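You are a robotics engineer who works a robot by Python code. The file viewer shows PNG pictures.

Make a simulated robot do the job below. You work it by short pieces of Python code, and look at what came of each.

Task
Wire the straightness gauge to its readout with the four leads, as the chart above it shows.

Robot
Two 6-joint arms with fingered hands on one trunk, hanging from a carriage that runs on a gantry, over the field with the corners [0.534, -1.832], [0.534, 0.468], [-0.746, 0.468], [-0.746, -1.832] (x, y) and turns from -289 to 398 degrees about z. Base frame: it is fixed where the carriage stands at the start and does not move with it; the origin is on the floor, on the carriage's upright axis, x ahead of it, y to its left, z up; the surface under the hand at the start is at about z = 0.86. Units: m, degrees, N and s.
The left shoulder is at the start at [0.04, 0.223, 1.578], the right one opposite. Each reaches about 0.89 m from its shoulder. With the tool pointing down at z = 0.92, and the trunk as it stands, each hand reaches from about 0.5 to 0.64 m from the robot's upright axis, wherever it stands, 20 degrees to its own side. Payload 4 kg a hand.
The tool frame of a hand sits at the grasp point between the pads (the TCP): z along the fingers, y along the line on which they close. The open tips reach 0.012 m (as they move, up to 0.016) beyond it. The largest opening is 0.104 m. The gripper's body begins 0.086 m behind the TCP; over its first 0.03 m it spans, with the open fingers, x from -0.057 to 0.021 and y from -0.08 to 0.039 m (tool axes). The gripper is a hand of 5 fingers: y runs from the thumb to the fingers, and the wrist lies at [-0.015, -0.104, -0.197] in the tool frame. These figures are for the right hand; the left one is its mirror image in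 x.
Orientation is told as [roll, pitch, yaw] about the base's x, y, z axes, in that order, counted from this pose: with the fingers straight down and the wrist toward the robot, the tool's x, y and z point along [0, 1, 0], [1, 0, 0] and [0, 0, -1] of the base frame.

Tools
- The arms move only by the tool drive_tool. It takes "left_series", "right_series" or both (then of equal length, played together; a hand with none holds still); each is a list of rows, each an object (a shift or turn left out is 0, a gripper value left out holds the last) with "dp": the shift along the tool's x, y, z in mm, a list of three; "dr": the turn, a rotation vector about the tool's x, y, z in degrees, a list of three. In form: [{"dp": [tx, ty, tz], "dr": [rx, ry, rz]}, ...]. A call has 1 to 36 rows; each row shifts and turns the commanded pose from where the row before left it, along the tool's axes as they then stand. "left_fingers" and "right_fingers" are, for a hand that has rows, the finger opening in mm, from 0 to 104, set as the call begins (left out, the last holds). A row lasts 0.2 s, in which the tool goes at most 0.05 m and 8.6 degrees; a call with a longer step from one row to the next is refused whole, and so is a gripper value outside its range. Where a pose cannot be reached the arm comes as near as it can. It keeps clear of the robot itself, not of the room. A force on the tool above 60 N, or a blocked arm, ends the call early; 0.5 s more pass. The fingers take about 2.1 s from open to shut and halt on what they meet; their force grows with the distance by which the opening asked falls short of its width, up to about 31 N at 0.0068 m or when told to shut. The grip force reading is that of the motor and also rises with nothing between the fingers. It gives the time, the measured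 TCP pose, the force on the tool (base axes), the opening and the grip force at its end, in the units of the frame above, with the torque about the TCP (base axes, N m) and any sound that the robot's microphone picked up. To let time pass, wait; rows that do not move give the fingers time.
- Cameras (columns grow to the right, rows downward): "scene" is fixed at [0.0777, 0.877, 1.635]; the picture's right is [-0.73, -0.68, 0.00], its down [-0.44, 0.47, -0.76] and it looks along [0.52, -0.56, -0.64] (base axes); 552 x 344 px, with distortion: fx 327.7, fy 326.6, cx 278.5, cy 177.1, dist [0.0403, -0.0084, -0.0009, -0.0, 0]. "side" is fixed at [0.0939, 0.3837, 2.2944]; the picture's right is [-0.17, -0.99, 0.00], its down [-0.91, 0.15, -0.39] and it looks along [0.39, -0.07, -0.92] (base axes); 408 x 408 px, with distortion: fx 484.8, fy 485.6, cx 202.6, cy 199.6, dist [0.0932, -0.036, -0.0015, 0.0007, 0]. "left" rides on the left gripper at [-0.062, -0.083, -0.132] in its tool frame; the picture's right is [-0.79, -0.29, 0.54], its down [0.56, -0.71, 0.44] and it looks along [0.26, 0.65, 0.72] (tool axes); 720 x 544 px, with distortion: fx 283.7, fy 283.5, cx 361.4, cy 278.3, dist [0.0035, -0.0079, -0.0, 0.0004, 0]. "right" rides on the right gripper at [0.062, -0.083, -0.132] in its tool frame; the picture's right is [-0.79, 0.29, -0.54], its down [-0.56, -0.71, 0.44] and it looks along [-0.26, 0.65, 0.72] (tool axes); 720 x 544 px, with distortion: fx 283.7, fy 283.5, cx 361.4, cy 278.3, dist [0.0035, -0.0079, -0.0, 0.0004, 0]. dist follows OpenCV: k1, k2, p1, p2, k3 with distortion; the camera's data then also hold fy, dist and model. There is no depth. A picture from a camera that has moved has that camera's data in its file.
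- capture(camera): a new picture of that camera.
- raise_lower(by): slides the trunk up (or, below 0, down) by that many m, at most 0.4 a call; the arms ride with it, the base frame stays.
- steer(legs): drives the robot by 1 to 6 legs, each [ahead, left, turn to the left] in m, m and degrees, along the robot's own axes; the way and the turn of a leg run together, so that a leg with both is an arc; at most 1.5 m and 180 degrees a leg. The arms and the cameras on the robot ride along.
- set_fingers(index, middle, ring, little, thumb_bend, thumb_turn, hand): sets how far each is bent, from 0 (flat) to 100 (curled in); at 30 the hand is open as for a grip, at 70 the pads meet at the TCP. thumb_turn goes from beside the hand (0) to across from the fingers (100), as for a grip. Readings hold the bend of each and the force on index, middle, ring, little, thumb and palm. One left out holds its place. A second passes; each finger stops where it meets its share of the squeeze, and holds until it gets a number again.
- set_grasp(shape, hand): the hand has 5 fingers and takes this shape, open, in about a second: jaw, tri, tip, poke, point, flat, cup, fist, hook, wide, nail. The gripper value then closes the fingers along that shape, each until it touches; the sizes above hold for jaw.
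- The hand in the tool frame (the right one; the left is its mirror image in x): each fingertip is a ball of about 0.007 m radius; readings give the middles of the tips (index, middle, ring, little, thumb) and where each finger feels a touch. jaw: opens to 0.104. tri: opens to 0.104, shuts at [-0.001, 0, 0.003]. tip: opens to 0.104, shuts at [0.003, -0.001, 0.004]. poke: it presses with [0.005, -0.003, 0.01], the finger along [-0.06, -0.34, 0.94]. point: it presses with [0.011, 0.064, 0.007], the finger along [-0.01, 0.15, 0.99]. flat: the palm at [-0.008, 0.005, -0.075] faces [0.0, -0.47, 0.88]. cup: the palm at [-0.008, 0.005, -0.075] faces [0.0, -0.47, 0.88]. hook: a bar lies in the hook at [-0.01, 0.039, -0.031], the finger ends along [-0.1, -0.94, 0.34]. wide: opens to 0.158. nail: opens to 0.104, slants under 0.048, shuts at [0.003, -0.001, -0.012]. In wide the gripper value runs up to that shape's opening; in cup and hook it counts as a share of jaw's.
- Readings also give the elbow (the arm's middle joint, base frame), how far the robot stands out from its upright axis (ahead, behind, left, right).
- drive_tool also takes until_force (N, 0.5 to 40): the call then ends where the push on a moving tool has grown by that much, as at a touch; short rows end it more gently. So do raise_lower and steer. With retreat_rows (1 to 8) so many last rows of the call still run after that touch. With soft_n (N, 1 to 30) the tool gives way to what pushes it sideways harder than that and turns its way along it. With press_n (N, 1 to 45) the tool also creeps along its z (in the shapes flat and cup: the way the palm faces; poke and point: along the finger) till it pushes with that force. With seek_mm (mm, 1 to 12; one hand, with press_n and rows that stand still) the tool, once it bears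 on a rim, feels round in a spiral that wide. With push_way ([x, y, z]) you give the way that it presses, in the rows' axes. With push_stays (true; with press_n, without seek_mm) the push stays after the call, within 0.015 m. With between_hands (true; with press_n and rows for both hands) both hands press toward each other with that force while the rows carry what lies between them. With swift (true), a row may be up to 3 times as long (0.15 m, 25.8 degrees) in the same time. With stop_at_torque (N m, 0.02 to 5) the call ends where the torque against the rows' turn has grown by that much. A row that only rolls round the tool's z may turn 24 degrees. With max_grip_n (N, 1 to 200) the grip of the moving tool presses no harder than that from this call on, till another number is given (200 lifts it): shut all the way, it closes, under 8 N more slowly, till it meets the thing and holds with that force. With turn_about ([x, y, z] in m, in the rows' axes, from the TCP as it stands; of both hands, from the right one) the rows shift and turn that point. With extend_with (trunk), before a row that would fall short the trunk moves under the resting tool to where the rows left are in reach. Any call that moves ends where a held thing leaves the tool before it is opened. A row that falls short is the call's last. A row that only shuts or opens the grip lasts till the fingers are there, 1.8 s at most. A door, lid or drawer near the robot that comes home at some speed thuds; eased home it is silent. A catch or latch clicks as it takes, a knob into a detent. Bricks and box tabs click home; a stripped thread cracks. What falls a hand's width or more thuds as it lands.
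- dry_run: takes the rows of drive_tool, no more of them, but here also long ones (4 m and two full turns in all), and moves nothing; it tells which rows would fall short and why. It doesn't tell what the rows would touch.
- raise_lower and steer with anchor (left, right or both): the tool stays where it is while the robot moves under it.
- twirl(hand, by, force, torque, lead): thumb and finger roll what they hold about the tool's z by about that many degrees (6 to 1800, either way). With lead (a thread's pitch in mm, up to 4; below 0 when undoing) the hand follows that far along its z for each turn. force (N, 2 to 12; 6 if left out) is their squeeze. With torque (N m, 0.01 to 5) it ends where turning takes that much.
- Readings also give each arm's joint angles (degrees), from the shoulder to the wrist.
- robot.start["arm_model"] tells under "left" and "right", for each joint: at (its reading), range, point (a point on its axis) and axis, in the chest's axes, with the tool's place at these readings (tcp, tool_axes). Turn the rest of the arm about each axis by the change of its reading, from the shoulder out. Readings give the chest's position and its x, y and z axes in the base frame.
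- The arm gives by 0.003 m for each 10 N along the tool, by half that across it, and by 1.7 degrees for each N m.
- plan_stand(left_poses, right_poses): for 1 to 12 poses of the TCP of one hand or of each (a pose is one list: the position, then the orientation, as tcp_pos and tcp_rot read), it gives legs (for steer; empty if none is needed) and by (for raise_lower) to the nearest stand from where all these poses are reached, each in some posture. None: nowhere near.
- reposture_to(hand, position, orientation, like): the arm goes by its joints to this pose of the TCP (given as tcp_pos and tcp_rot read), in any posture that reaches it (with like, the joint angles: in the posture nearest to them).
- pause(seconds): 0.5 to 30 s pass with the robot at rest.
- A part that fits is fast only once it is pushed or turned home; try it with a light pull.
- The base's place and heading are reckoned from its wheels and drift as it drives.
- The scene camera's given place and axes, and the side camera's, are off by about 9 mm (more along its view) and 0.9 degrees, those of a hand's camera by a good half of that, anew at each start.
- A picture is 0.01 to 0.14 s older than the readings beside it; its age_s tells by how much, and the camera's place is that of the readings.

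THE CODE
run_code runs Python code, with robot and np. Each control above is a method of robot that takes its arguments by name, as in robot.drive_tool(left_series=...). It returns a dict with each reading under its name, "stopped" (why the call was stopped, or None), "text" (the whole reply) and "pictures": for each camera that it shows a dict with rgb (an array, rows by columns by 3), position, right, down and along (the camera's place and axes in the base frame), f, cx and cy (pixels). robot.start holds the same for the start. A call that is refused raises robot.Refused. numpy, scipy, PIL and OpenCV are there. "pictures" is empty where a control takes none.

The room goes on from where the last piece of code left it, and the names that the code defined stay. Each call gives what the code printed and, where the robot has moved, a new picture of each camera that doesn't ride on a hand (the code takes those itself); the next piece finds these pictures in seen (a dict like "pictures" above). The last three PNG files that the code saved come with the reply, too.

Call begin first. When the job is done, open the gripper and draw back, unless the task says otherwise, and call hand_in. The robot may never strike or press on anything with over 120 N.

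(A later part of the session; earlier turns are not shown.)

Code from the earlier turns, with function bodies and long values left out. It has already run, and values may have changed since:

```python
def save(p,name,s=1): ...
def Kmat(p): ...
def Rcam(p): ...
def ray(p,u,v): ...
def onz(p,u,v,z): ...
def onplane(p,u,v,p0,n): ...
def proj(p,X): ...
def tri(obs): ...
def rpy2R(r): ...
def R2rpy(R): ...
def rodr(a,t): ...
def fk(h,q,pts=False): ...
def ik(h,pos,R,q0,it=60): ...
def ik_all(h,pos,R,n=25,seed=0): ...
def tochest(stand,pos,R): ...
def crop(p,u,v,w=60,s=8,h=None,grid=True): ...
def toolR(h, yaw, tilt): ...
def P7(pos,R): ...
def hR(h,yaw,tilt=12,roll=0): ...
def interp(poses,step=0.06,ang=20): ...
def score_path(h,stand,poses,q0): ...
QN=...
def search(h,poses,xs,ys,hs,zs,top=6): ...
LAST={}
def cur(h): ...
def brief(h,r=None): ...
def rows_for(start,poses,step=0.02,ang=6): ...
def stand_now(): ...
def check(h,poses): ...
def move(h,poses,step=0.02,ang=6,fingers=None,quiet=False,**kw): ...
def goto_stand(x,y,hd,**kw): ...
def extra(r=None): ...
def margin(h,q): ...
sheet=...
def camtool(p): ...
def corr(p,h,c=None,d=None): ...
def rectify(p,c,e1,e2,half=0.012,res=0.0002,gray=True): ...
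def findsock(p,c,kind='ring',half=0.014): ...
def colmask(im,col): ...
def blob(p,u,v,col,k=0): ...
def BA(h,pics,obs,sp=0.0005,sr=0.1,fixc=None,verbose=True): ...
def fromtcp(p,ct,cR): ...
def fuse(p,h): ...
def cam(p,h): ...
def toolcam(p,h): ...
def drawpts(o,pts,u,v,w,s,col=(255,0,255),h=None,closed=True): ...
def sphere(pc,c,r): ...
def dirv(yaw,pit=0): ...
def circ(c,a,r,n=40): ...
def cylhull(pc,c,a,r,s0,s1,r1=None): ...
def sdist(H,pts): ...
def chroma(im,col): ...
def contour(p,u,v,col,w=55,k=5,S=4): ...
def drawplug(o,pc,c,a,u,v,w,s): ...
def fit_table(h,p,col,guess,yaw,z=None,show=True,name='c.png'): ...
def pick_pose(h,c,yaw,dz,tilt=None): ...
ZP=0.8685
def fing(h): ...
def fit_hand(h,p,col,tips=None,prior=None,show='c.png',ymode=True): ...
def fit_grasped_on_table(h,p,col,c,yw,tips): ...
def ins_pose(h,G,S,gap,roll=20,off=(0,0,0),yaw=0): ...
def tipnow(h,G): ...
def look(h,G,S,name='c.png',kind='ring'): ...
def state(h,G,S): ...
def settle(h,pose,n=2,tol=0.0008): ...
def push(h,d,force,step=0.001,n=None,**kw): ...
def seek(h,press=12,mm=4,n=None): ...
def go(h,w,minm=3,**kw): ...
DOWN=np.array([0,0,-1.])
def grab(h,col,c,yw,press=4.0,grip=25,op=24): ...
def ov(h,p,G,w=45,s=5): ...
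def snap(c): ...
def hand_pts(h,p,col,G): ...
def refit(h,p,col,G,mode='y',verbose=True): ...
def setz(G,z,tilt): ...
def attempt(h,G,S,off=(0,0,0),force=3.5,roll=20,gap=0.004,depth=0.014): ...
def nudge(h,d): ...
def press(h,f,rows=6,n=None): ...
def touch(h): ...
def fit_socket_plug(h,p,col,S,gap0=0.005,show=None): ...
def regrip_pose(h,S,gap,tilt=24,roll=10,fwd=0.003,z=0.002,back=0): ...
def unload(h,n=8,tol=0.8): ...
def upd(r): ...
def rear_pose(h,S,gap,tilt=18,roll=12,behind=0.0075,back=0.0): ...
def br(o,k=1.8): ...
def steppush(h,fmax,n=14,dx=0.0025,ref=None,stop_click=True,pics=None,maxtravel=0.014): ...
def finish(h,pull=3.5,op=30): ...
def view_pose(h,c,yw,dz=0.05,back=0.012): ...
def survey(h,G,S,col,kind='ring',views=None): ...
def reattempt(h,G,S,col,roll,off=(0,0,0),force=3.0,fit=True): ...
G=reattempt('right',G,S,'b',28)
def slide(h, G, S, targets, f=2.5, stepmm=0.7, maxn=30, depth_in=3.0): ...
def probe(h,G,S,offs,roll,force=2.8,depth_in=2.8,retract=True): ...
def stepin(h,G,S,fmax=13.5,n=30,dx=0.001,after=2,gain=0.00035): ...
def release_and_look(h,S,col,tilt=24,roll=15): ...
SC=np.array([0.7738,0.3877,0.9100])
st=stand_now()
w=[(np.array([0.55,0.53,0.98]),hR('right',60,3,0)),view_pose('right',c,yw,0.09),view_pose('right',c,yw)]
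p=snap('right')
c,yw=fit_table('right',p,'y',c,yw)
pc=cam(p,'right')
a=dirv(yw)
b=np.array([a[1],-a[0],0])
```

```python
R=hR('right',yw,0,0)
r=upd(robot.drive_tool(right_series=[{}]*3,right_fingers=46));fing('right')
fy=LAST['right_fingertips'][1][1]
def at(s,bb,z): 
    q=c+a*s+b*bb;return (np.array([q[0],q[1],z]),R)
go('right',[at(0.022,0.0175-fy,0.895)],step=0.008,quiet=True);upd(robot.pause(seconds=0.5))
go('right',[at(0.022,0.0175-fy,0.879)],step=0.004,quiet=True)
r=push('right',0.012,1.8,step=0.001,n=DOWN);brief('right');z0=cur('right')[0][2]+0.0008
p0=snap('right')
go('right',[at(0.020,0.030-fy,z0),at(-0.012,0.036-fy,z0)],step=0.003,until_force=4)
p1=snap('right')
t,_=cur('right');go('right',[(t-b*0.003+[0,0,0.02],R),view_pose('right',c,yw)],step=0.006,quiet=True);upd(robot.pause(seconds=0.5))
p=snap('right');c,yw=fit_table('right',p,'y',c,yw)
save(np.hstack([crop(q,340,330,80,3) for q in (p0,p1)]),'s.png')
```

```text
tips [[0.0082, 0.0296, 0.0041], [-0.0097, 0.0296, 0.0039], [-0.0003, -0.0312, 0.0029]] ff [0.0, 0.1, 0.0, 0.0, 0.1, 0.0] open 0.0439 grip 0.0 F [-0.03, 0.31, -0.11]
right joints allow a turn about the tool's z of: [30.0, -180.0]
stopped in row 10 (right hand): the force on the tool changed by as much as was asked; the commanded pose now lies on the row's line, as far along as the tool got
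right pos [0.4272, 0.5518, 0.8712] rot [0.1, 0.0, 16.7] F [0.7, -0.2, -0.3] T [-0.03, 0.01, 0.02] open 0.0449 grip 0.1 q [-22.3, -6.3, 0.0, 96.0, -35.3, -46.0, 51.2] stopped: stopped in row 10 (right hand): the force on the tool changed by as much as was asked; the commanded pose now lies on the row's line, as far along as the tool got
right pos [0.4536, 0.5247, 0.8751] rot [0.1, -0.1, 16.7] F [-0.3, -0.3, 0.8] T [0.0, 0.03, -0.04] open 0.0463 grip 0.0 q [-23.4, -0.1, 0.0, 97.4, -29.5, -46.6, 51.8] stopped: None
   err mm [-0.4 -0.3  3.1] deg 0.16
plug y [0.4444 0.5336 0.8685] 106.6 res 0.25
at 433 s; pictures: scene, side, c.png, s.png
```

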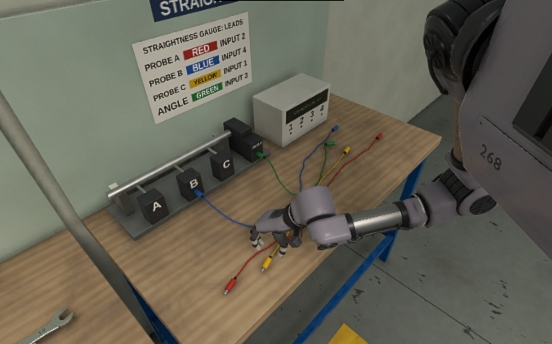

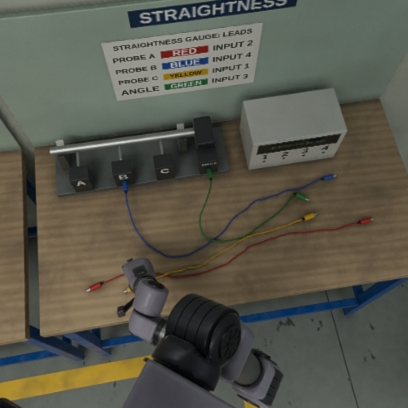

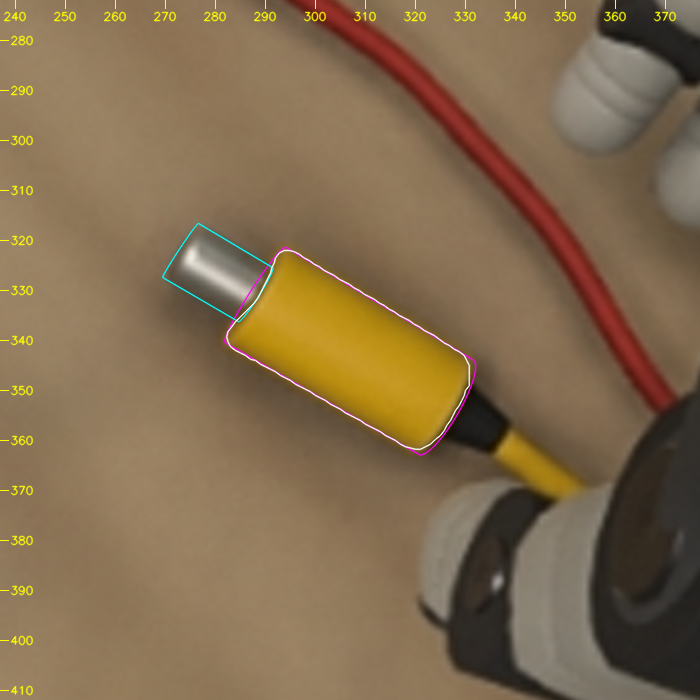

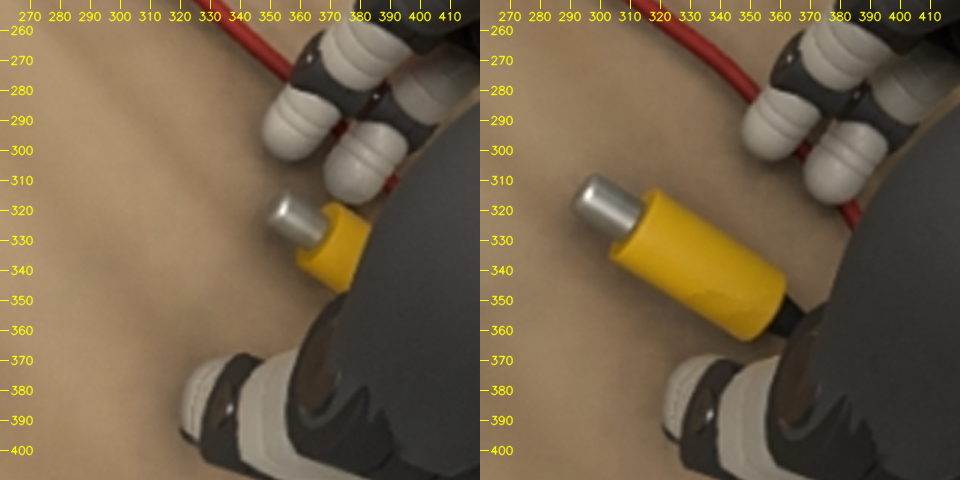

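```python
def grab_lift(h,col,c,yw,**kw):
    G,p0,p1=grab(h,col,c,yw,**kw);touch(h)
    t,R=cur(h);go(h,(t+[0,0,0.03],R),step=0.004,quiet=True);upd(robot.pause(seconds=0.6));fing(h);touch(h);p2=snap(h)
    G=refit(h,p2,col,G)
    save(sheet([ov(h,q,G,45,5) for q in (p0,p1,p2)],3),'s.png');return G
G=grab_lift('right','y',c,yw)
```

```text
right pos [0.4423, 0.5318, 0.8977] rot [3.1, 0.0, 16.6] F [0.0, 0.1, -0.4] T [0.01, 0.02, -0.02] open 0.026 grip 0.3 q [-25.6, -1.2, 0.0, 104.0, -26.5, -48.7, 49.3] stopped: None
   err mm [-3.1  1.5 -0.8] deg 0.1
right pos [0.4476, 0.5283, 0.8831] rot [3.1, -0.1, 16.6] F [0.2, -0.4, -0.3] T [0.0, 0.01, 0.0] open 0.0236 grip 0.0 q [-24.8, -0.2, 0.0, 100.2, -27.0, -46.1, 51.4] stopped: None
   err mm [ 2.2 -2.   1.6] deg 0.14
on table c [ 3.4 -2.2 14.9] axis yaw -0.4 tilt 3.1 tip [31.4 -2.4 16.4] dists [np.float64(23.8), np.float64(23.4), np.float64(21.1)]
right joints allow a turn about the tool's z of: [130.0, -180.0]
stopped in row 7 (right hand): the force on the tool changed by as much as was asked; the commanded pose now lies on the row's line, as far along as the tool got
right pos [0.4448, 0.5298, 0.8716] rot [3.1, -0.2, 17.0] F [-0.3, 0.4, 1.1] T [0.0, 0.02, -0.02] open 0.0236 grip 0.1 q [-24.7, -0.3, 0.0, 97.9, -27.9, -43.9, 52.2] stopped: stopped in row 7 (right hand): the force on the tool changed by as much as was asked; the commanded pose now lies on the row's line, as far along as the tool got
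tips [[0.007, 0.0192, 0.0046], [-0.0097, 0.0189, 0.0038], [0.0001, -0.0199, 0.0033]] ff [0.1, 4.2, 0.0, 0.1, 0.5, 0.0] open 0.0238 grip 0.1 F [0.38, -0.49, 3.52]
right pos [0.4449, 0.5301, 0.8712] rot [2.8, 0.1, 17.1] F [0.3, -0.6, 3.9] T [-0.05, -0.06, -0.01] open 0.0238 grip 0.1 q [-24.5, -0.5, 0.0, 97.7, -28.0, -44.2, 52.0] stopped: None
tips [[0.006, 0.0107, 0.0042], [-0.0102, 0.0108, 0.0023], [-0.0014, -0.0135, 0.003]] ff [16.9, 9.6, 0.0, 0.1, 23.7, 0.0] open 0.0081 grip 25.3 F [1.1, 0.15, 4.27]
right pos [0.4456, 0.5299, 0.8717] rot [3.0, 0.1, 17.0] F [0.8, 0.8, 3.8] T [0.03, 0.02, 0.0] open 0.0081 grip 25.3 q [-24.4, -0.3, 0.0, 97.8, -27.7, -44.2, 52.0] stopped: None
right joints allow a turn about the tool's z of: [130.0, -180.0]
on table c [ 2.8 -1.9  3.4] axis yaw -0.5 tilt 3.0 tip [30.8 -2.2  4.8] dists [np.float64(12.7), np.float64(12.6), np.float64(11.6)]
touch [[0.0061, 0.0068, 0.005], [-0.0102, 0.0071, 0.0032], None, None, [-0.0007, -0.0089, 0.0026]]
tips [[0.0058, 0.0094, 0.0036], [-0.0102, 0.0108, 0.0023], [-0.0004, -0.0138, 0.0033]] ff [15.0, 9.0, 0.0, 0.1, 24.0, 0.1] open 0.0081 grip 24.8 F [-0.09, 0.65, -0.06]
touch [[0.0057, 0.0067, 0.0044], [-0.0102, 0.0071, 0.0028], None, None, [0.0, -0.0093, 0.0028]]
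refit y c [ 3.7 -2.3  3.4] yaw -0.9 tilt 3.0 tip [31.6 -2.8  4.8] px 0.15
at 445 s; pictures: scene, side, s.png
```

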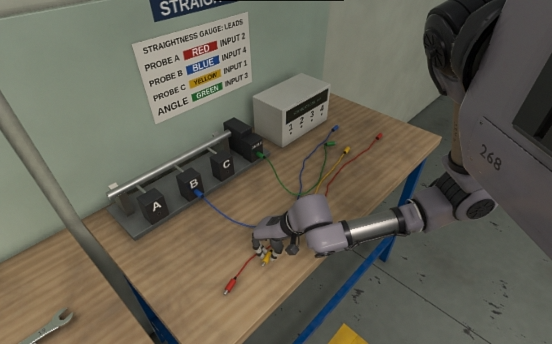

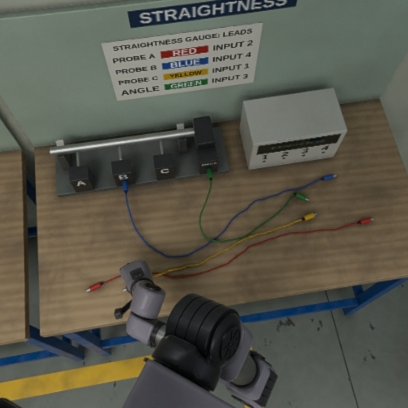

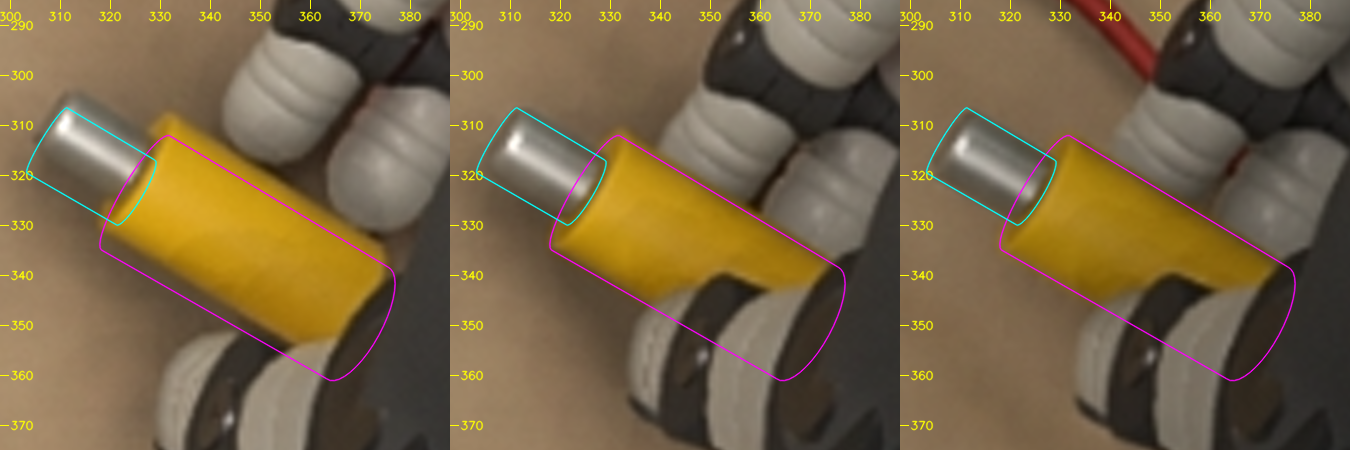

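```python
S=np.array([0.7738,0.3875,0.9105]);t,R=cur('right')
w=[(t+[0.01,-0.01,0.04],R),(np.array([0.56,0.46,0.96]),hR('right',60,3,0)),ins_pose('right',G,S,0.09,roll=0,off=(0,0.02,0.02),yaw=18)]
print(check('right',w+[ins_pose('right',G,S,0.06,roll=25),ins_pose('right',G,S,-0.025,roll=25)]))
go('right',w,step=0.012,ang=4,quiet=True);fing('right')
V=survey('right',G,S,'y',views=[dict(gap=0.075,roll=0,off=(0,0.015,0.0),yaw=15),dict(gap=0.065,roll=25),dict(gap=0.05,roll=25)]);p=V[-1][0]
G2=refit('right',p,'y',G);G3=refit('right',p,'y',G,'z')
save(np.hstack([crop(q,*uv,45,4) for q,uv,X in V]+[ov('right',p,G,45,4)]),'c.png')
```

```text
(np.float64(16.744049111597153), array([ 21.,  37.,   0.,  42.,  24., -76., 121.]))
tips [[0.0058, 0.0094, 0.0036], [-0.01, 0.0115, 0.0039], [-0.0004, -0.0138, 0.0033]] ff [15.4, 8.0, 0.0, 0.1, 23.4, 0.0] open 0.0074 grip 24.6 F [-0.09, 0.65, -0.06]
{'gap': 0.075, 'roll': 0, 'off': (0, 0.015, 0.0), 'yaw': 15} [0.7738 0.3887 0.9103] 0.77
{'gap': 0.065, 'roll': 25} [0.7738 0.3867 0.9041] 0.62
{'gap': 0.05, 'roll': 25} [0.7738 0.3881 0.9069] 0.66
tips [[0.0058, 0.0094, 0.0036], [-0.0098, 0.0101, 0.004], [-0.0004, -0.0138, 0.0033]] ff [16.1, 7.1, 0.0, 0.0, 23.1, 0.0] open 0.0074 grip 24.7 F [0.01, -0.16, -0.26]
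touch [[0.0061, 0.0064, 0.0035], [-0.0101, 0.0062, 0.0041], None, None, [0.0002, -0.0103, 0.0031]]
refit y c [ 3.5 -2.8  3.4] yaw 1.5 tilt 3.0 tip [31.4 -2.   4.8] px 0.17
refit z c [ 3.3 -2.3  4.1] yaw -0.9 tilt -0.4 tip [31.3 -2.8  3.9] px 0.18
at 457 s; pictures: scene, side, c.png
```

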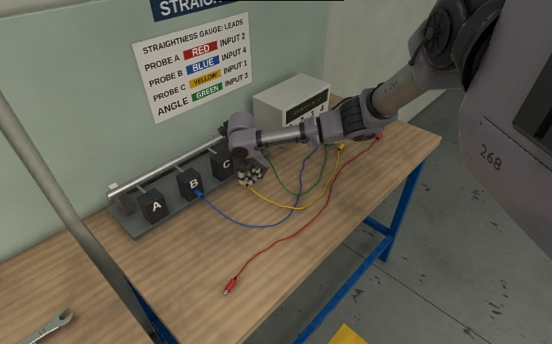

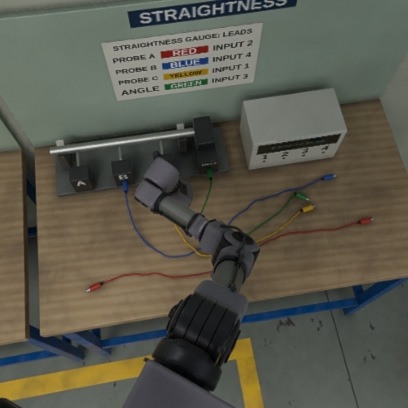

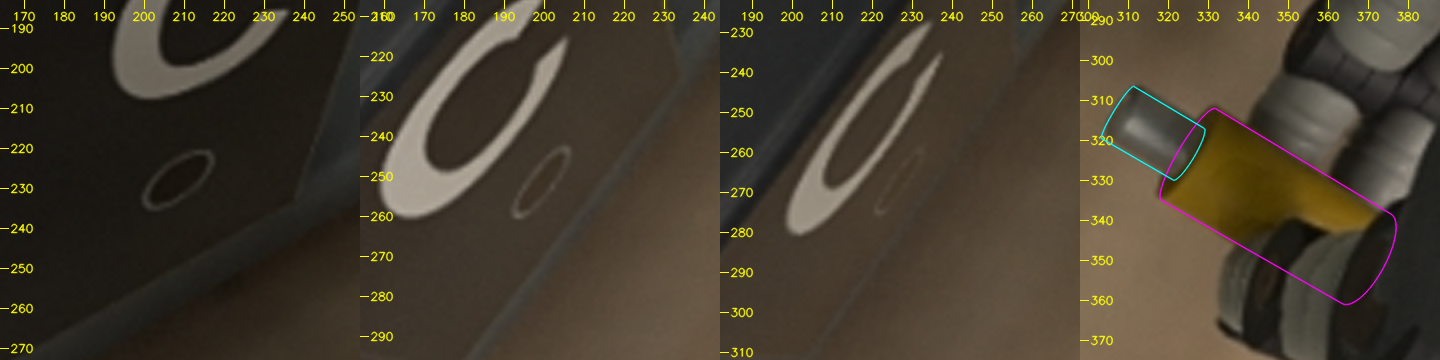

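```python
def mix(G2,G3): return (0.5*(G2[0]+G3[0]),(G2[1]+G3[1])/np.linalg.norm(G2[1]+G3[1]))
G=mix(G2,G3);S=np.array([0.7738,0.3877,0.9102])
go('right',ins_pose('right',G,S,0.016,roll=25),step=0.006,ang=3,quiet=True);upd(robot.pause(seconds=0.5))
p=snap('right');G=mix(refit('right',p,'y',G),refit('right',p,'y',G,'z'))
go('right',ins_pose('right',G,S,0.005,roll=25),step=0.004,ang=3,quiet=True);upd(robot.pause(seconds=0.5))
ok=probe('right',G,S,[(0,0),(0,1.4),(0,-1.4),(-1.3,0),(1.3,0)],25);print(ok)
p=snap('right');save(br(ov('right',p,G,70,5),1.4),'c.png')
```

```text
refit y c [ 3.3 -2.6  3.7] yaw 0.3 tilt 1.3 tip [31.3 -2.4  4.3] px 0.15
refit z c [ 3.3 -2.6  3.7] yaw 0.3 tilt 1.5 tip [31.3 -2.4  4.5] px 0.15
(0, 0) start [-4.8 -0.3  0.3] end [ 2.7 -0.4  0.8] F [-1.3  0.6  0.1] op 0.0073
(0, 1.4) start [-4.2 -0.1  2.4] end [ 2.5 -1.1  2.3] F [-1.  -1.1 -1.8] op 0.0067
(0, -1.4) start [-4.   0.1 -1.6] end [-1.3 -0.5 -2. ] F [-1.4 -0.1 -0.2] op 0.0069
(-1.3, 0) start [-4.4 -1.4 -0.5] end [ 1.3 -0.2 -1.2] F [-1.3  0.2  0.4] op 0.0069
(1.3, 0) start [-2.9  1.9 -0.2] end [ 2.4  0.7 -0.3] F [-1.7 -2.2 -0.1] op 0.0069
False
at 489 s; pictures: scene, side, c.png
```

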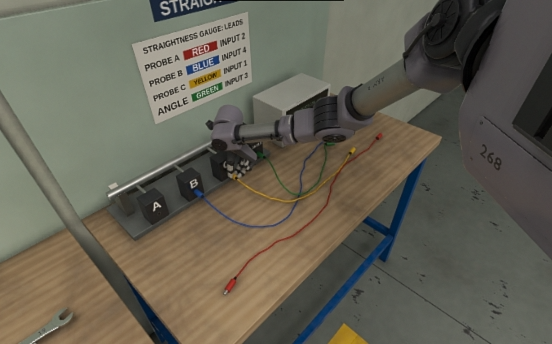

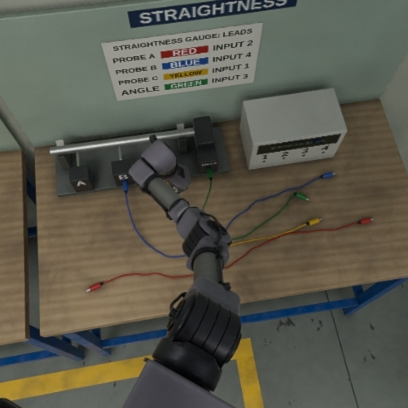

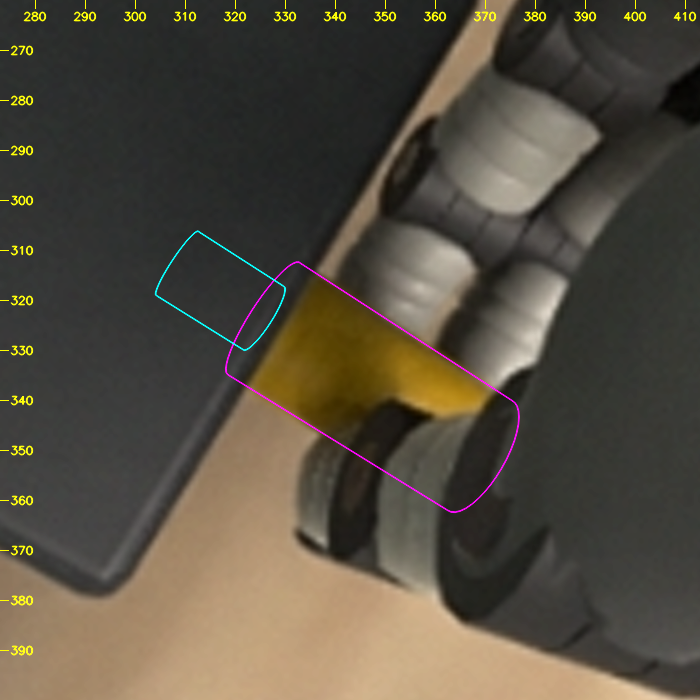

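```python
nudge('right',[0,-0.001,0.0006]);state('right',G,S)
ok=stepin('right',G,S);print(ok);touch('right')
```

```text
tip-socket mm [ 1.6 -0.2  1.6] ang [-0.  -0.1] F [-0.56, -2.23, -1.13] [-1.3, -1.3, -2.1] T [-0.02, 0.05, -0.02] ff [17.3, 6.8, 0.1, 0.1, 21.9, 0.0]
0 [ 1.9 -0.6  1.1] [-2.1 -1.6 -0.8] [-0.01, -0.03, -0.03] 0.0069 [16.5, 7.2, 22.2, 0.0] 
1 [3.  0.  0.1] [-2.8 -0.8 -0.3] [-0.01, -0.01, -0.02] 0.0069 [16.1, 6.3, 22.3, 0.0] 
2 [ 3.8 -1.3 -1.7] [-3.6  0.1  0.4] [-0.01, 0.01, 0.0] 0.0069 [15.6, 6.6, 22.8, 0.0] 
3 [ 5.8 -0.3  0.8] [-3.  -0.   0.4] [-0.01, -0.03, 0.03] 0.0069 [15.9, 6.5, 22.4, 0.0] 
4 [ 6.1 -0.5  1. ] [-3.6 -0.2  0.1] [0.01, 0.05, 0.02] 0.0069 [15.7, 6.7, 22.6, 0.0] 
5 [ 6.6 -2.2 -1.2] [-5.3 -0.4  1. ] [0.01, 0.0, 0.03] 0.0069 [15.8, 6.8, 22.6, 0.0] 
6 [ 7.  -2.5 -0.8] [-6.7 -0.2  0.1] [0.03, 0.0, 0.03] 0.0069 [15.8, 6.6, 22.5, 0.0] 
7 [ 7.  -1.1 -0.7] [-7.9 -0.1  1.4] [0.02, -0.03, 0.04] 0.0069 [15.6, 6.6, 23.0, 0.1] 
8 [ 7.4 -1.3 -0.9] [-9.7  0.4  1.1] [0.03, -0.01, 0.02] 0.0069 [15.3, 6.6, 23.4, 0.0] 
9 [ 7.5 -1.2 -0.4] [-9.8  0.7  0.4] [-0.01, 0.0, 0.03] 0.0069 [15.5, 6.3, 22.8, 0.0] 
10 [ 7.8 -0.9 -0.9] [-11.4  -0.    1.6] [0.0, 0.0, 0.05] 0.0069 [15.8, 6.2, 22.9, 0.1] 
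11 [ 8.  -0.9 -0.6] [-11.6  -0.6   0.4] [0.01, 0.0, 0.08] 0.0069 [16.2, 6.2, 22.7, 0.0] 
>>>  heard: snap
12 [11.1 -0.7 -1.1] [-9.  -0.   0.7] [-0.02, 0.0, 0.02] 0.0066 [16.0, 6.0, 22.6, 0.1] 
13 [11.1 -0.8  0.2] [-9.2  0.6  0.8] [0.05, 0.02, 0.03] 0.0066 [15.7, 5.9, 22.9, 0.0] 
14 [11.4 -0.6  0.4] [-11.3   0.    0.8] [0.0, 0.02, 0.02] 0.0068 [16.1, 5.8, 22.7, 0.0] 
True
touch [[0.0058, 0.0044, 0.0038], [-0.0104, 0.0062, 0.0049], None, None, [-0.0003, -0.0091, 0.0028]]
at 504 s; pictures: scene, side
```

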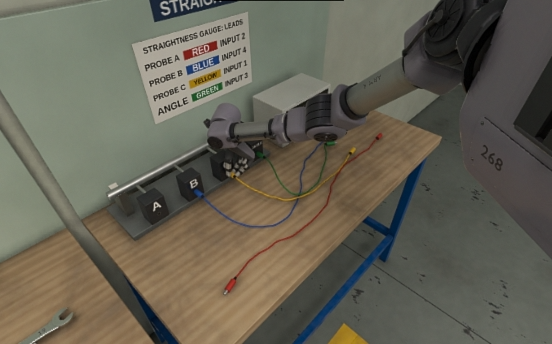

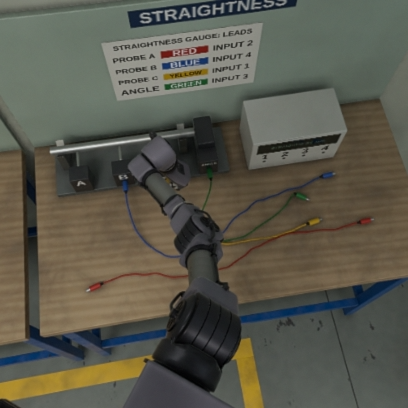

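```python
p=release_and_look('right',S,'y')
go('right',[(np.array([0.66,0.42,1.0]),hR('right',20,10,5))],step=0.012,ang=4,quiet=True)
g=onz(robot.capture(camera='side')['pictures']['side'],96,287,0.865)+[-0.0065,-0.001,0];print(g)
SA=np.array([0.7737,0.6474,0.9102]);c=np.array([g[0],g[1],ZP]);yw=108
pk=interp([(np.array([0.56,0.62,0.97]),hR('right',60,3,0)),view_pose('right',c,yw,0.07),pick_pose('right',c,yw,0.002)],0.05,15)
res=[]
for x in [0,0.03,0.06,0.09,0.12]:
  for hd in [53,57,61,65]:
    for z in [1.39,1.42,1.45,1.48,1.51]:
        m1,_=score_path('right',(x,0.467,hd,z),pk,QN['right'][0])
        for roll in [25,35]:
            m2,_=score_path('right',(x,0.467,hd,z),interp([(np.array([0.56,0.62,0.97]),hR('right',60,3,0)),ins_pose('right',G,SA,0.07,roll=10,yaw=15),ins_pose('right',G,SA,0.04,roll=roll),ins_pose('right',G,SA,-0.022,roll=roll)],0.05,15),QN['right'][0])
            res.append((round(min(m1,m2)),round(m1),round(m2),x,hd,z,roll))
for a_ in sorted(res)[::-1][:10]: print(a_)
```

```text
unloaded 3 [0.18, 0.79, -0.45] [0.01, 0.02, 0.02]
pull [0.7 0.3 1. ] [ 2.8  0.2 -1.4]
reseat [1.1 0.5 0.3] [-4.3 -0.7 -0.2]
unloaded 3 [-0.22, -0.25, -0.75] [-0.04, -0.01, 0.02]
tips [[0.0073, 0.0188, 0.0038], [-0.01, 0.0184, 0.0035], [0.0004, -0.0207, 0.0025]] ff [0.0, 0.1, 0.0, 0.0, 0.0, 0.0] open 0.0241 grip 0.0 F [-0.13, -0.08, -0.11]
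gap mm -1.3 yaw -0.7 pitch -8.4 dy 0.3
[0.4657 0.6391 0.865 ]
(15, 15, 20, 0.03, 65, 1.51, 35)
(15, 15, 15, 0.03, 65, 1.48, 35)
(15, 15, 15, 0.03, 65, 1.48, 25)
(14, 16, 14, 0, 61, 1.45, 35)
(12, 16, 12, 0, 65, 1.45, 35)
(10, 14, 10, 0.03, 65, 1.45, 35)
(10, 14, 10, 0.03, 65, 1.45, 25)
(10, 10, 17, 0.03, 61, 1.48, 35)
(10, 10, 12, 0, 57, 1.42, 35)
(9, 14, 9, 0, 61, 1.42, 35)
at 524 s; pictures: scene, side, c.png
```

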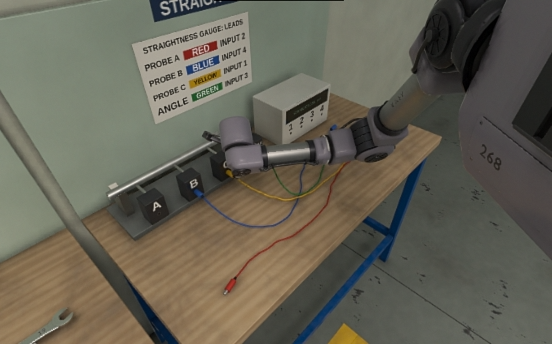

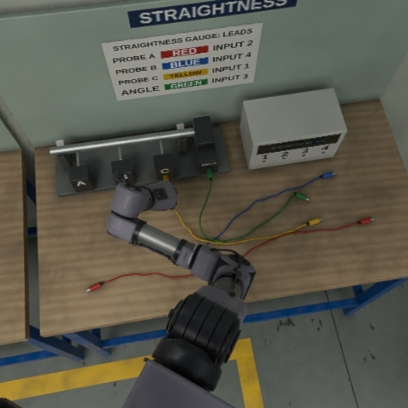

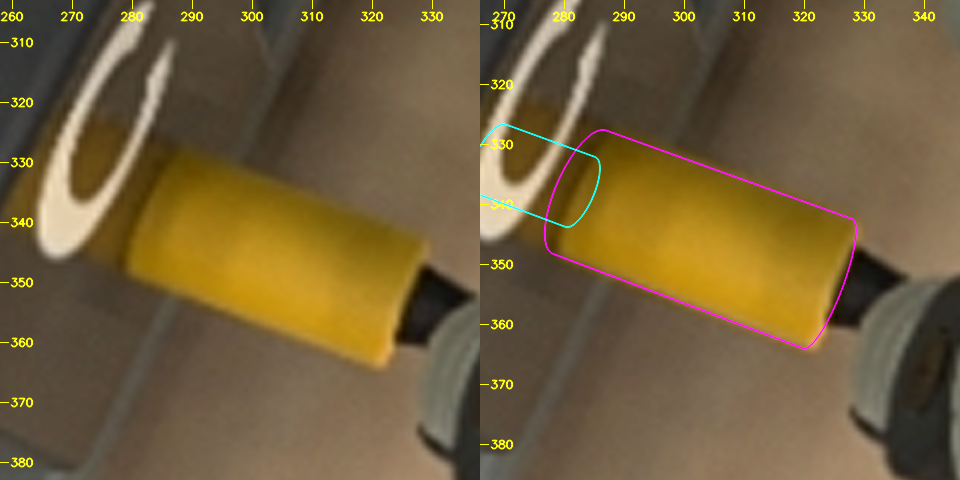

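```python
go('right',[(np.array([0.57,0.52,1.0]),hR('right',60,3,0))],step=0.02,ang=5,quiet=True)
goto_stand(0.028,0.467,64.5);print(stand_now());brief('right')
VA=[]
for pos,R in [([0.62,0.64,0.95],hR('right',70,0,-5)),([0.65,0.65,0.94],hR('right',40,5,0)),([0.67,0.66,0.94],hR('right',12,18,10)),([0.66,0.62,0.96],hR('right',12,15,30))]:
    ps=(np.array(pos),R)
    if check('right',[ps])[0]<4: print('skip',pos);continue
    go('right',ps,step=0.015,ang=4,quiet=True);upd(robot.pause(seconds=0.6));p=snap('right');uv,mx,X=findsock(cam(p,'right'),SA,'ring',0.02);print(X,round(mx,2));VA.append((p,uv))
print(tri([(cam(p,'right'),*uv) for p,uv in VA]))
save(br(np.hstack([crop(p,*uv,30,5) for p,uv in VA])),'c.png')
```

```text
stand [0.0265, 0.464, 64.1] None
(0.0265, 0.464, 64.1, 1.4834)
right pos [0.5779, 0.6257, 1.001] rot [2.9, 0.0, -18.6] F [0.2, -0.1, 0.7] T [0.01, -0.01, 0.01] open 0.0241 grip 0.0 q [-4.8, 9.8, 0.0, 103.5, -26.8, -91.4, 82.5] stopped: None
[0.7737 0.646  0.9092] 0.86
[0.7737 0.6476 0.9088] 0.85
[0.7737 0.6486 0.9096] 0.8
[0.7737 0.6484 0.9092] 0.84
(array([0.7733, 0.6478, 0.9096]), [0.001565065447603282, 0.00029889682547994817, 0.0008891455419310049, 0.0005745745496339443])
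at 538 s; pictures: scene, side, c.png
```

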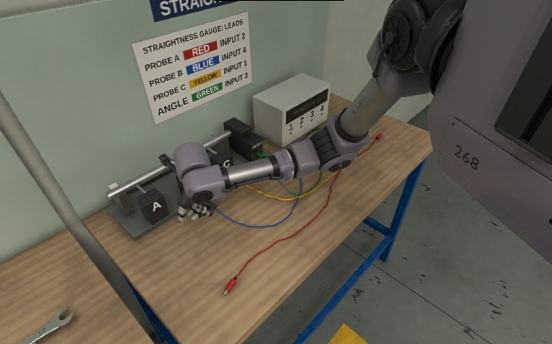

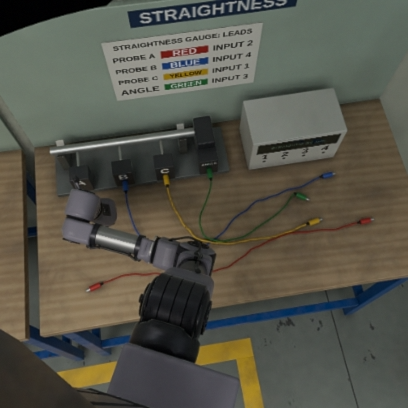

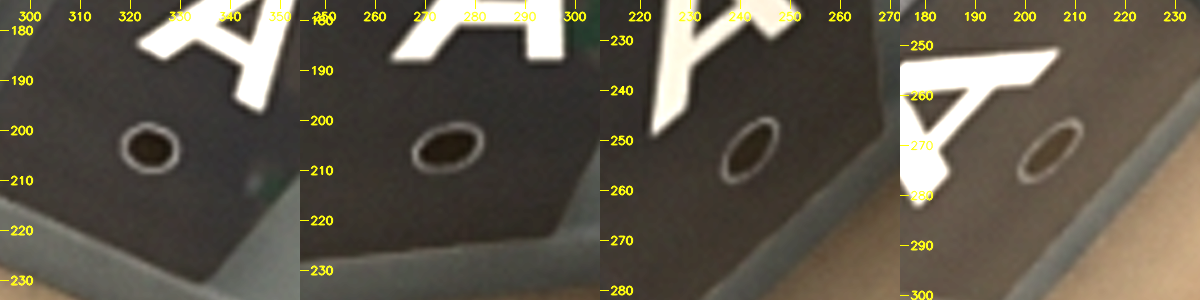

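```python
SA=np.array([0.7735,0.6476,0.9100])
w=[(np.array([0.56,0.62,0.97]),hR('right',60,3,0)),view_pose('right',c,yw,0.08),view_pose('right',c,yw)]
go('right',w,step=0.02,ang=5,fingers=28,quiet=True);upd(robot.pause(seconds=0.6))
p=snap('right');c,yw=fit_table('right',p,'r',c,yw)
print(check('right',[pick_pose('right',c,yw,0.002)]))
```

```text
plug r [0.4657 0.6427 0.8685] 106.0 res 0.2
(np.float64(13.365890111869032), array([-18.,  -3.,   0.,  92., -36., -51.,  65.]))
at 544 s; pictures: scene, side, c.png
```

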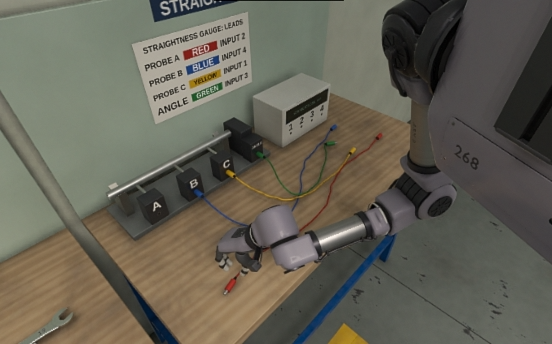

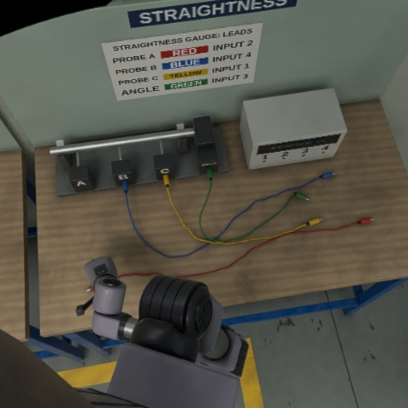

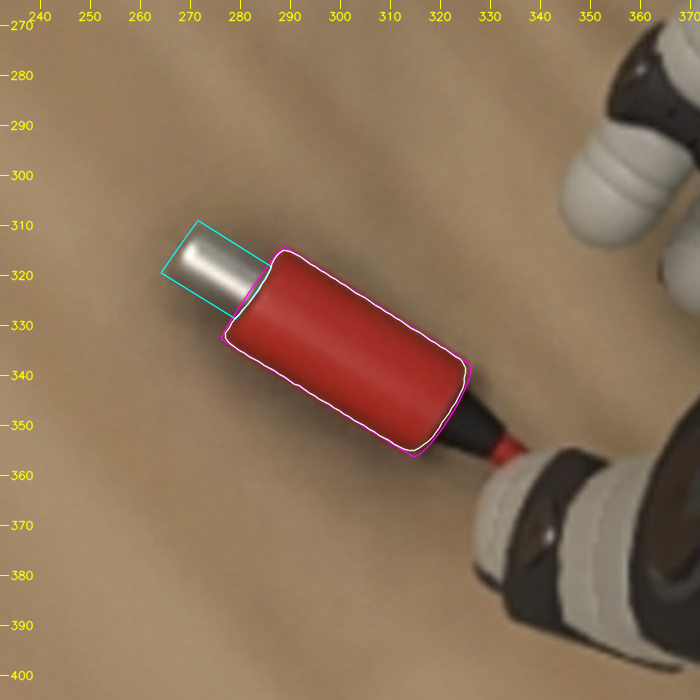

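```python
FWD=0.003
G=grab_lift('right','r',c,yw,press=4.5)
```

```text
on table c [ 1.4 -1.2 11. ] axis yaw 0.6 tilt 2.9 tip [29.3 -0.9 12.4] dists [np.float64(20.9), np.float64(21.2), np.float64(20.6)]
right joints allow a turn about the tool's z of: [120.0, -210.0]
stopped in row 9 (right hand): the force on the tool changed by as much as was asked; the commanded pose now lies on the row's line, as far along as the tool got
right pos [0.4635, 0.6393, 0.8724] rot [2.8, 0.0, 15.7] F [-0.2, -0.2, 0.4] T [0.0, 0.0, 0.0] open 0.023 grip 0.0 q [-18.0, -3.2, 0.0, 92.4, -36.1, -51.0, 65.0] stopped: stopped in row 9 (right hand): the force on the tool changed by as much as was asked; the commanded pose now lies on the row's line, as far along as the tool got
tips [[0.0073, 0.0185, 0.0043], [-0.0099, 0.0189, 0.0042], [-0.0004, -0.0208, 0.0025]] ff [0.1, 2.4, 0.1, 0.0, 3.4, 0.1] open 0.0229 grip 0.0 F [-0.54, -0.93, 3.87]
right pos [0.4639, 0.6395, 0.8722] rot [2.8, 0.0, 15.7] F [-1.4, -0.6, 5.9] T [-0.02, 0.03, 0.01] open 0.0229 grip 0.0 q [-17.9, -3.1, 0.0, 92.3, -36.0, -51.0, 65.0] stopped: None
tips [[0.0075, 0.0122, 0.004], [-0.0092, 0.0117, 0.0034], [-0.0001, -0.012, 0.0033]] ff [14.6, 13.0, 0.1, 0.1, 25.6, 0.0] open 0.009 grip 25.4 F [-0.28, -0.29, 5.14]
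right pos [0.4645, 0.6403, 0.8721] rot [3.1, -0.1, 15.8] F [-1.4, -0.1, 4.6] T [0.02, 0.02, 0.03] open 0.009 grip 25.4 q [-17.9, -3.2, 0.0, 92.2, -36.1, -50.8, 65.2] stopped: None
right joints allow a turn about the tool's z of: [120.0, -220.0]
on table c [ 1.8 -0.2  3.7] axis yaw 1.5 tilt 3.1 tip [29.8  0.6  5.2] dists [np.float64(12.2), np.float64(12.2), np.float64(11.8)]
touch [[0.0067, 0.0086, 0.005], [-0.0106, 0.0081, 0.0046], None, None, [-0.0002, -0.0085, 0.0033]]
tips [[0.0075, 0.0122, 0.004], [-0.0092, 0.0117, 0.0034], [-0.0001, -0.012, 0.0033]] ff [12.9, 11.8, 0.1, 0.1, 24.7, 0.1] open 0.0089 grip 25.3 F [0.16, 0.07, -0.2]
touch [[0.0075, 0.0076, 0.0033], [-0.0097, 0.0073, 0.0031], None, None, [-0.0009, -0.0073, 0.0029]]
refit y c [ 2.4 -0.1  3.7] yaw 0.5 tilt 3.1 tip [30.4  0.1  5.2] px 0.11
at 556 s; pictures: scene, side, s.png
```

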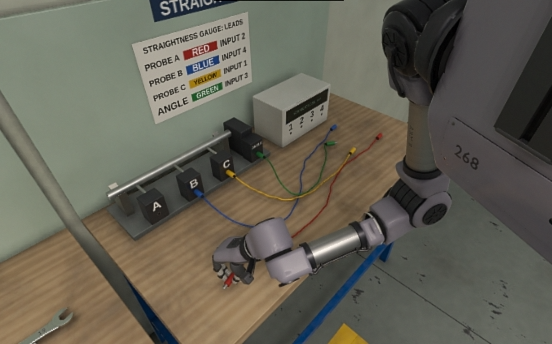

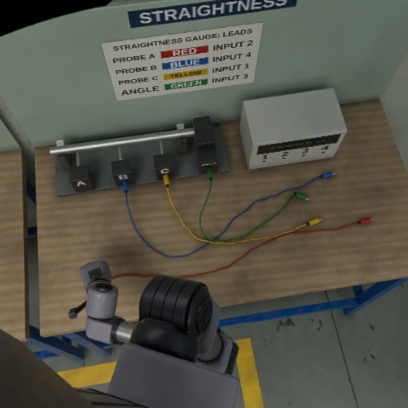

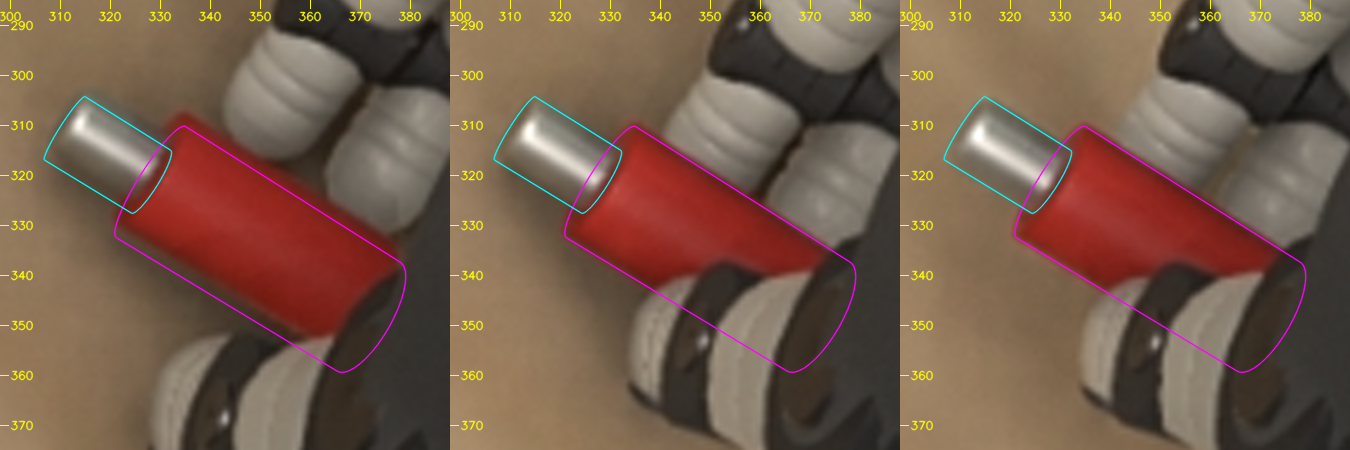

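```python
S=SA;t,R=cur('right');G=setz(G,0.0033,3.0)
w=[(t+[0.015,0,0.04],R),(np.array([0.57,0.635,0.955]),hR('right',60,3,0)),ins_pose('right',G,S,0.07,roll=15,yaw=15,off=(0,0,0.015)),ins_pose('right',G,S,0.04,roll=30),ins_pose('right',G,S,0.016,roll=30)]
print(check('right',w+[ins_pose('right',G,S,-0.022,roll=30)]))
go('right',w,step=0.01,ang=3.5,quiet=True);upd(robot.pause(seconds=0.6));fing('right');touch('right')
p=snap('right');G=refit('right',p,'r',G);o1=ov('right',p,G,55,5)
go('right',ins_pose('right',G,S,0.005,roll=30),step=0.004,ang=3,quiet=True);upd(robot.pause(seconds=0.5))
ok=probe('right',G,S,[(0,0.3),(0,1.7),(0,-1.2),(-1.3,0.3),(1.3,0.3)],30,depth_in=2.0);print(ok)
p=snap('right');save(br(np.hstack([o1,ov('right',p,G,55,5)]),1.3),'c.png')
```

```text
(np.float64(12.20070906972382), array([ 33.,  28.,   0.,  36.,  17., -76., 134.]))
tips [[0.0075, 0.0122, 0.004], [-0.0101, 0.0122, 0.003], [-0.0001, -0.0133, 0.0026]] ff [13.7, 10.8, 0.0, 0.0, 24.2, 0.1] open 0.0091 grip 25.0 F [-0.06, -0.37, -0.14]
touch [[0.0068, 0.0072, 0.0038], [-0.01, 0.0085, 0.0029], None, None, [-0.0002, -0.0086, 0.003]]
refit y c [ 2.2 -0.7  3.3] yaw 0.8 tilt 3.0 tip [30.2 -0.3  4.8] px 0.2
(0, 0.3) start [-4.   0.8  0.8] end [ 3.8 -0.7  1.9] F [-0.7 -0.2 -0.5] op 0.0086
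True
at 573 s; pictures: scene, side, c.png
```

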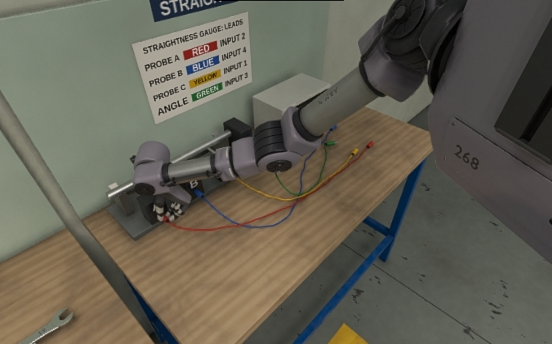

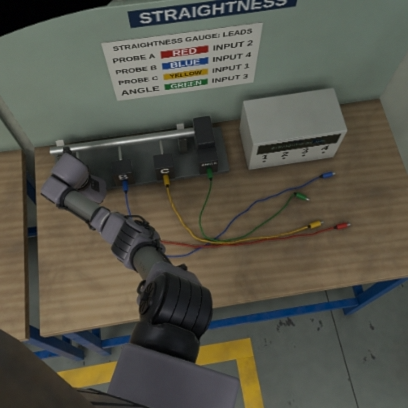

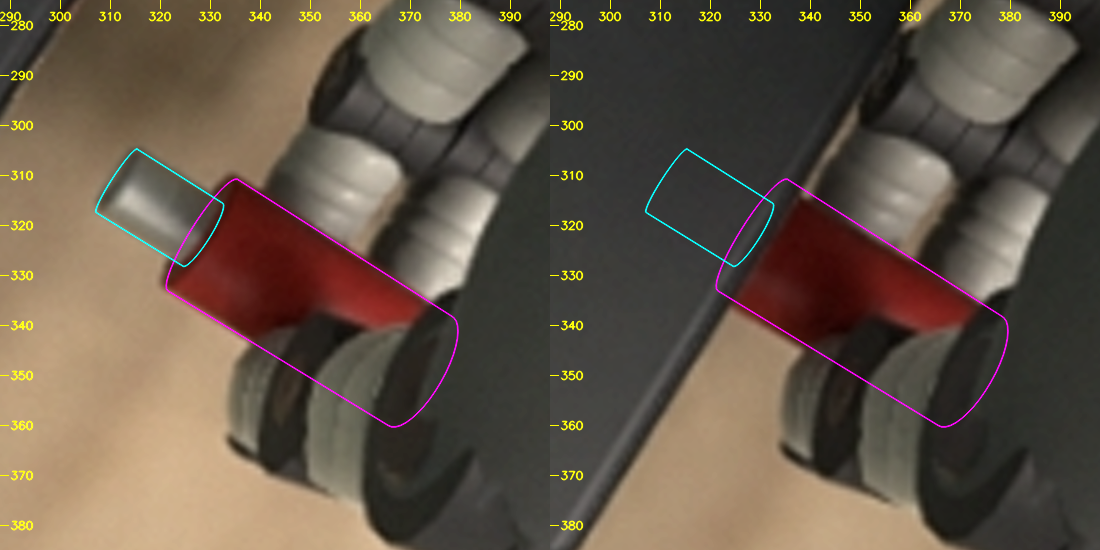

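```python
ok=stepin('right',G,S);print(ok);touch('right')
```

```text
0 [ 3.8 -0.4  1.5] [-3.2 -0.3  0.4] [-0.02, -0.02, 0.04] 0.0086 [12.4, 10.5, 23.1, 0.1] 
1 [ 5.9 -0.7  0.2] [-3.3  0.   0.2] [0.0, -0.02, 0.0] 0.0086 [13.0, 10.5, 23.2, 0.1] 
2 [ 6.3 -0.9  0.3] [-3.6  0.1  0.1] [0.01, 0.0, 0.02] 0.0085 [12.6, 10.5, 23.3, 0.0] 
3 [ 6.2 -0.9  0.4] [-4.3  0.9  0.6] [0.02, 0.0, 0.04] 0.0085 [12.3, 10.8, 23.9, 0.0] 
4 [ 6.6 -0.8  0.5] [-5.4  0.   0.3] [0.02, 0.0, 0.01] 0.0086 [12.6, 10.9, 23.7, 0.0] 
5 [ 7.4 -0.9  0.5] [-6.6  0.2  0.6] [-0.01, 0.02, 0.04] 0.0085 [12.3, 11.0, 24.0, 0.0] 
6 [ 7.8 -0.8  0.5] [-7.7 -0.1  0.5] [0.03, -0.01, 0.02] 0.0086 [12.6, 11.2, 23.9, 0.1] 
7 [ 7.6  0.2 -0.4] [-7.7  0.   0.2] [-0.01, -0.02, 0.05] 0.0085 [12.4, 11.2, 23.9, 0.0] 
8 [8.2 0.1 0.2] [-10.1  -1.2   0.6] [0.03, -0.01, -0.01] 0.0086 [13.0, 11.5, 23.9, 0.0] 
9 [ 8.5  0.2 -0.2] [-11.6  -0.9   0.8] [-0.02, 0.0, 0.01] 0.0089 [13.0, 11.2, 24.5, 0.0] 
10 [ 9.7 -0.8 -1.1] [-12.3  -0.3   0.8] [0.02, -0.03, 0.04] 0.009 [12.7, 11.4, 24.5, 0.0] 
>>>  heard: snap
11 [12.8 -0.5 -0.5] [-8.6 -0.   0.5] [0.0, 0.02, 0.03] 0.009 [13.2, 10.8, 24.2, 0.1] 
12 [13.3 -0.8 -0.1] [-9.3 -0.1 -0.2] [0.02, 0.06, 0.03] 0.009 [13.5, 10.9, 24.0, 0.1] 
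13 [13.5 -0.8 -0.3] [-8.9  0.5  0.1] [-0.02, 0.01, 0.05] 0.009 [13.0, 10.8, 24.4, 0.1] 
14 [12.2 -1.   0.2] [-12.3   0.3   2.8] [-0.03, 0.0, 0.08] 0.0089 [12.0, 10.7, 24.5, 0.0] 
True
touch [[0.0066, 0.0067, 0.0025], [-0.0096, 0.0073, 0.0026], None, None, [-0.0001, -0.0092, 0.0027]]
at 587 s; pictures: scene, side
```

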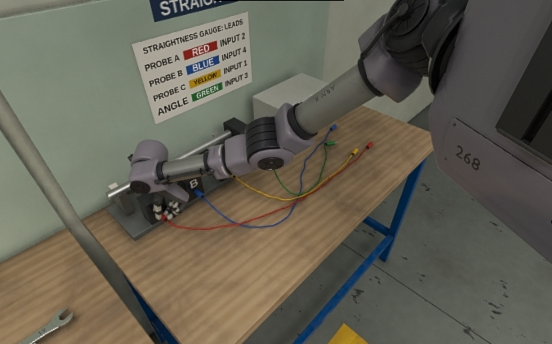

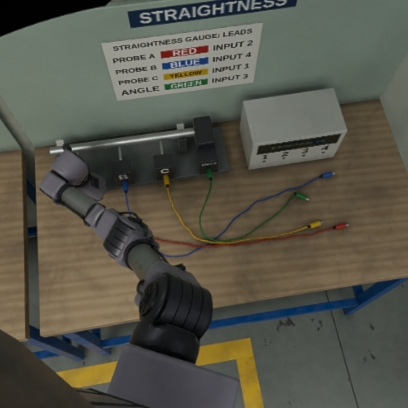

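```python
p=release_and_look('right',S,'r',tilt=20,roll=25)
go('right',[(np.array([0.66,0.64,1.0]),hR('right',20,10,15)),(np.array([0.52,0.62,1.06]),hR('right',110,0,0))],step=0.02,ang=5)
```

```text
unloaded 4 [1.63, -0.07, -0.83] [-0.02, 0.03, 0.02]
pull [-1.3  0.7  1.1] [ 4.   0.1 -1.4]
reseat [0.3 1.1 0.1] [-3.9 -0.8  0.3]
unloaded 3 [0.22, -0.33, -0.69] [-0.02, 0.05, 0.03]
tips [[0.0068, 0.0187, 0.0041], [-0.0099, 0.0191, 0.0039], [0.0001, -0.0203, 0.003]] ff [0.1, 0.0, 0.1, 0.0, 0.0, 0.0] open 0.0248 grip 0.1 F [-0.21, -0.04, 0.02]
gap mm -1.6 yaw 0.2 pitch -15.5 dy 0.9
right pos [0.5183, 0.6199, 1.0592] rot [0.2, -0.1, 19.6] F [-0.4, -0.4, 0.2] T [0.0, -0.02, 0.02] open 0.0248 grip 0.0 q [-16.2, 10.4, 0.0, 126.8, -17.4, -85.2, 47.3] stopped: None
   err mm [-1.7 -0.1 -0.8] deg 0.46
at 611 s; pictures: scene, side, c.png
```

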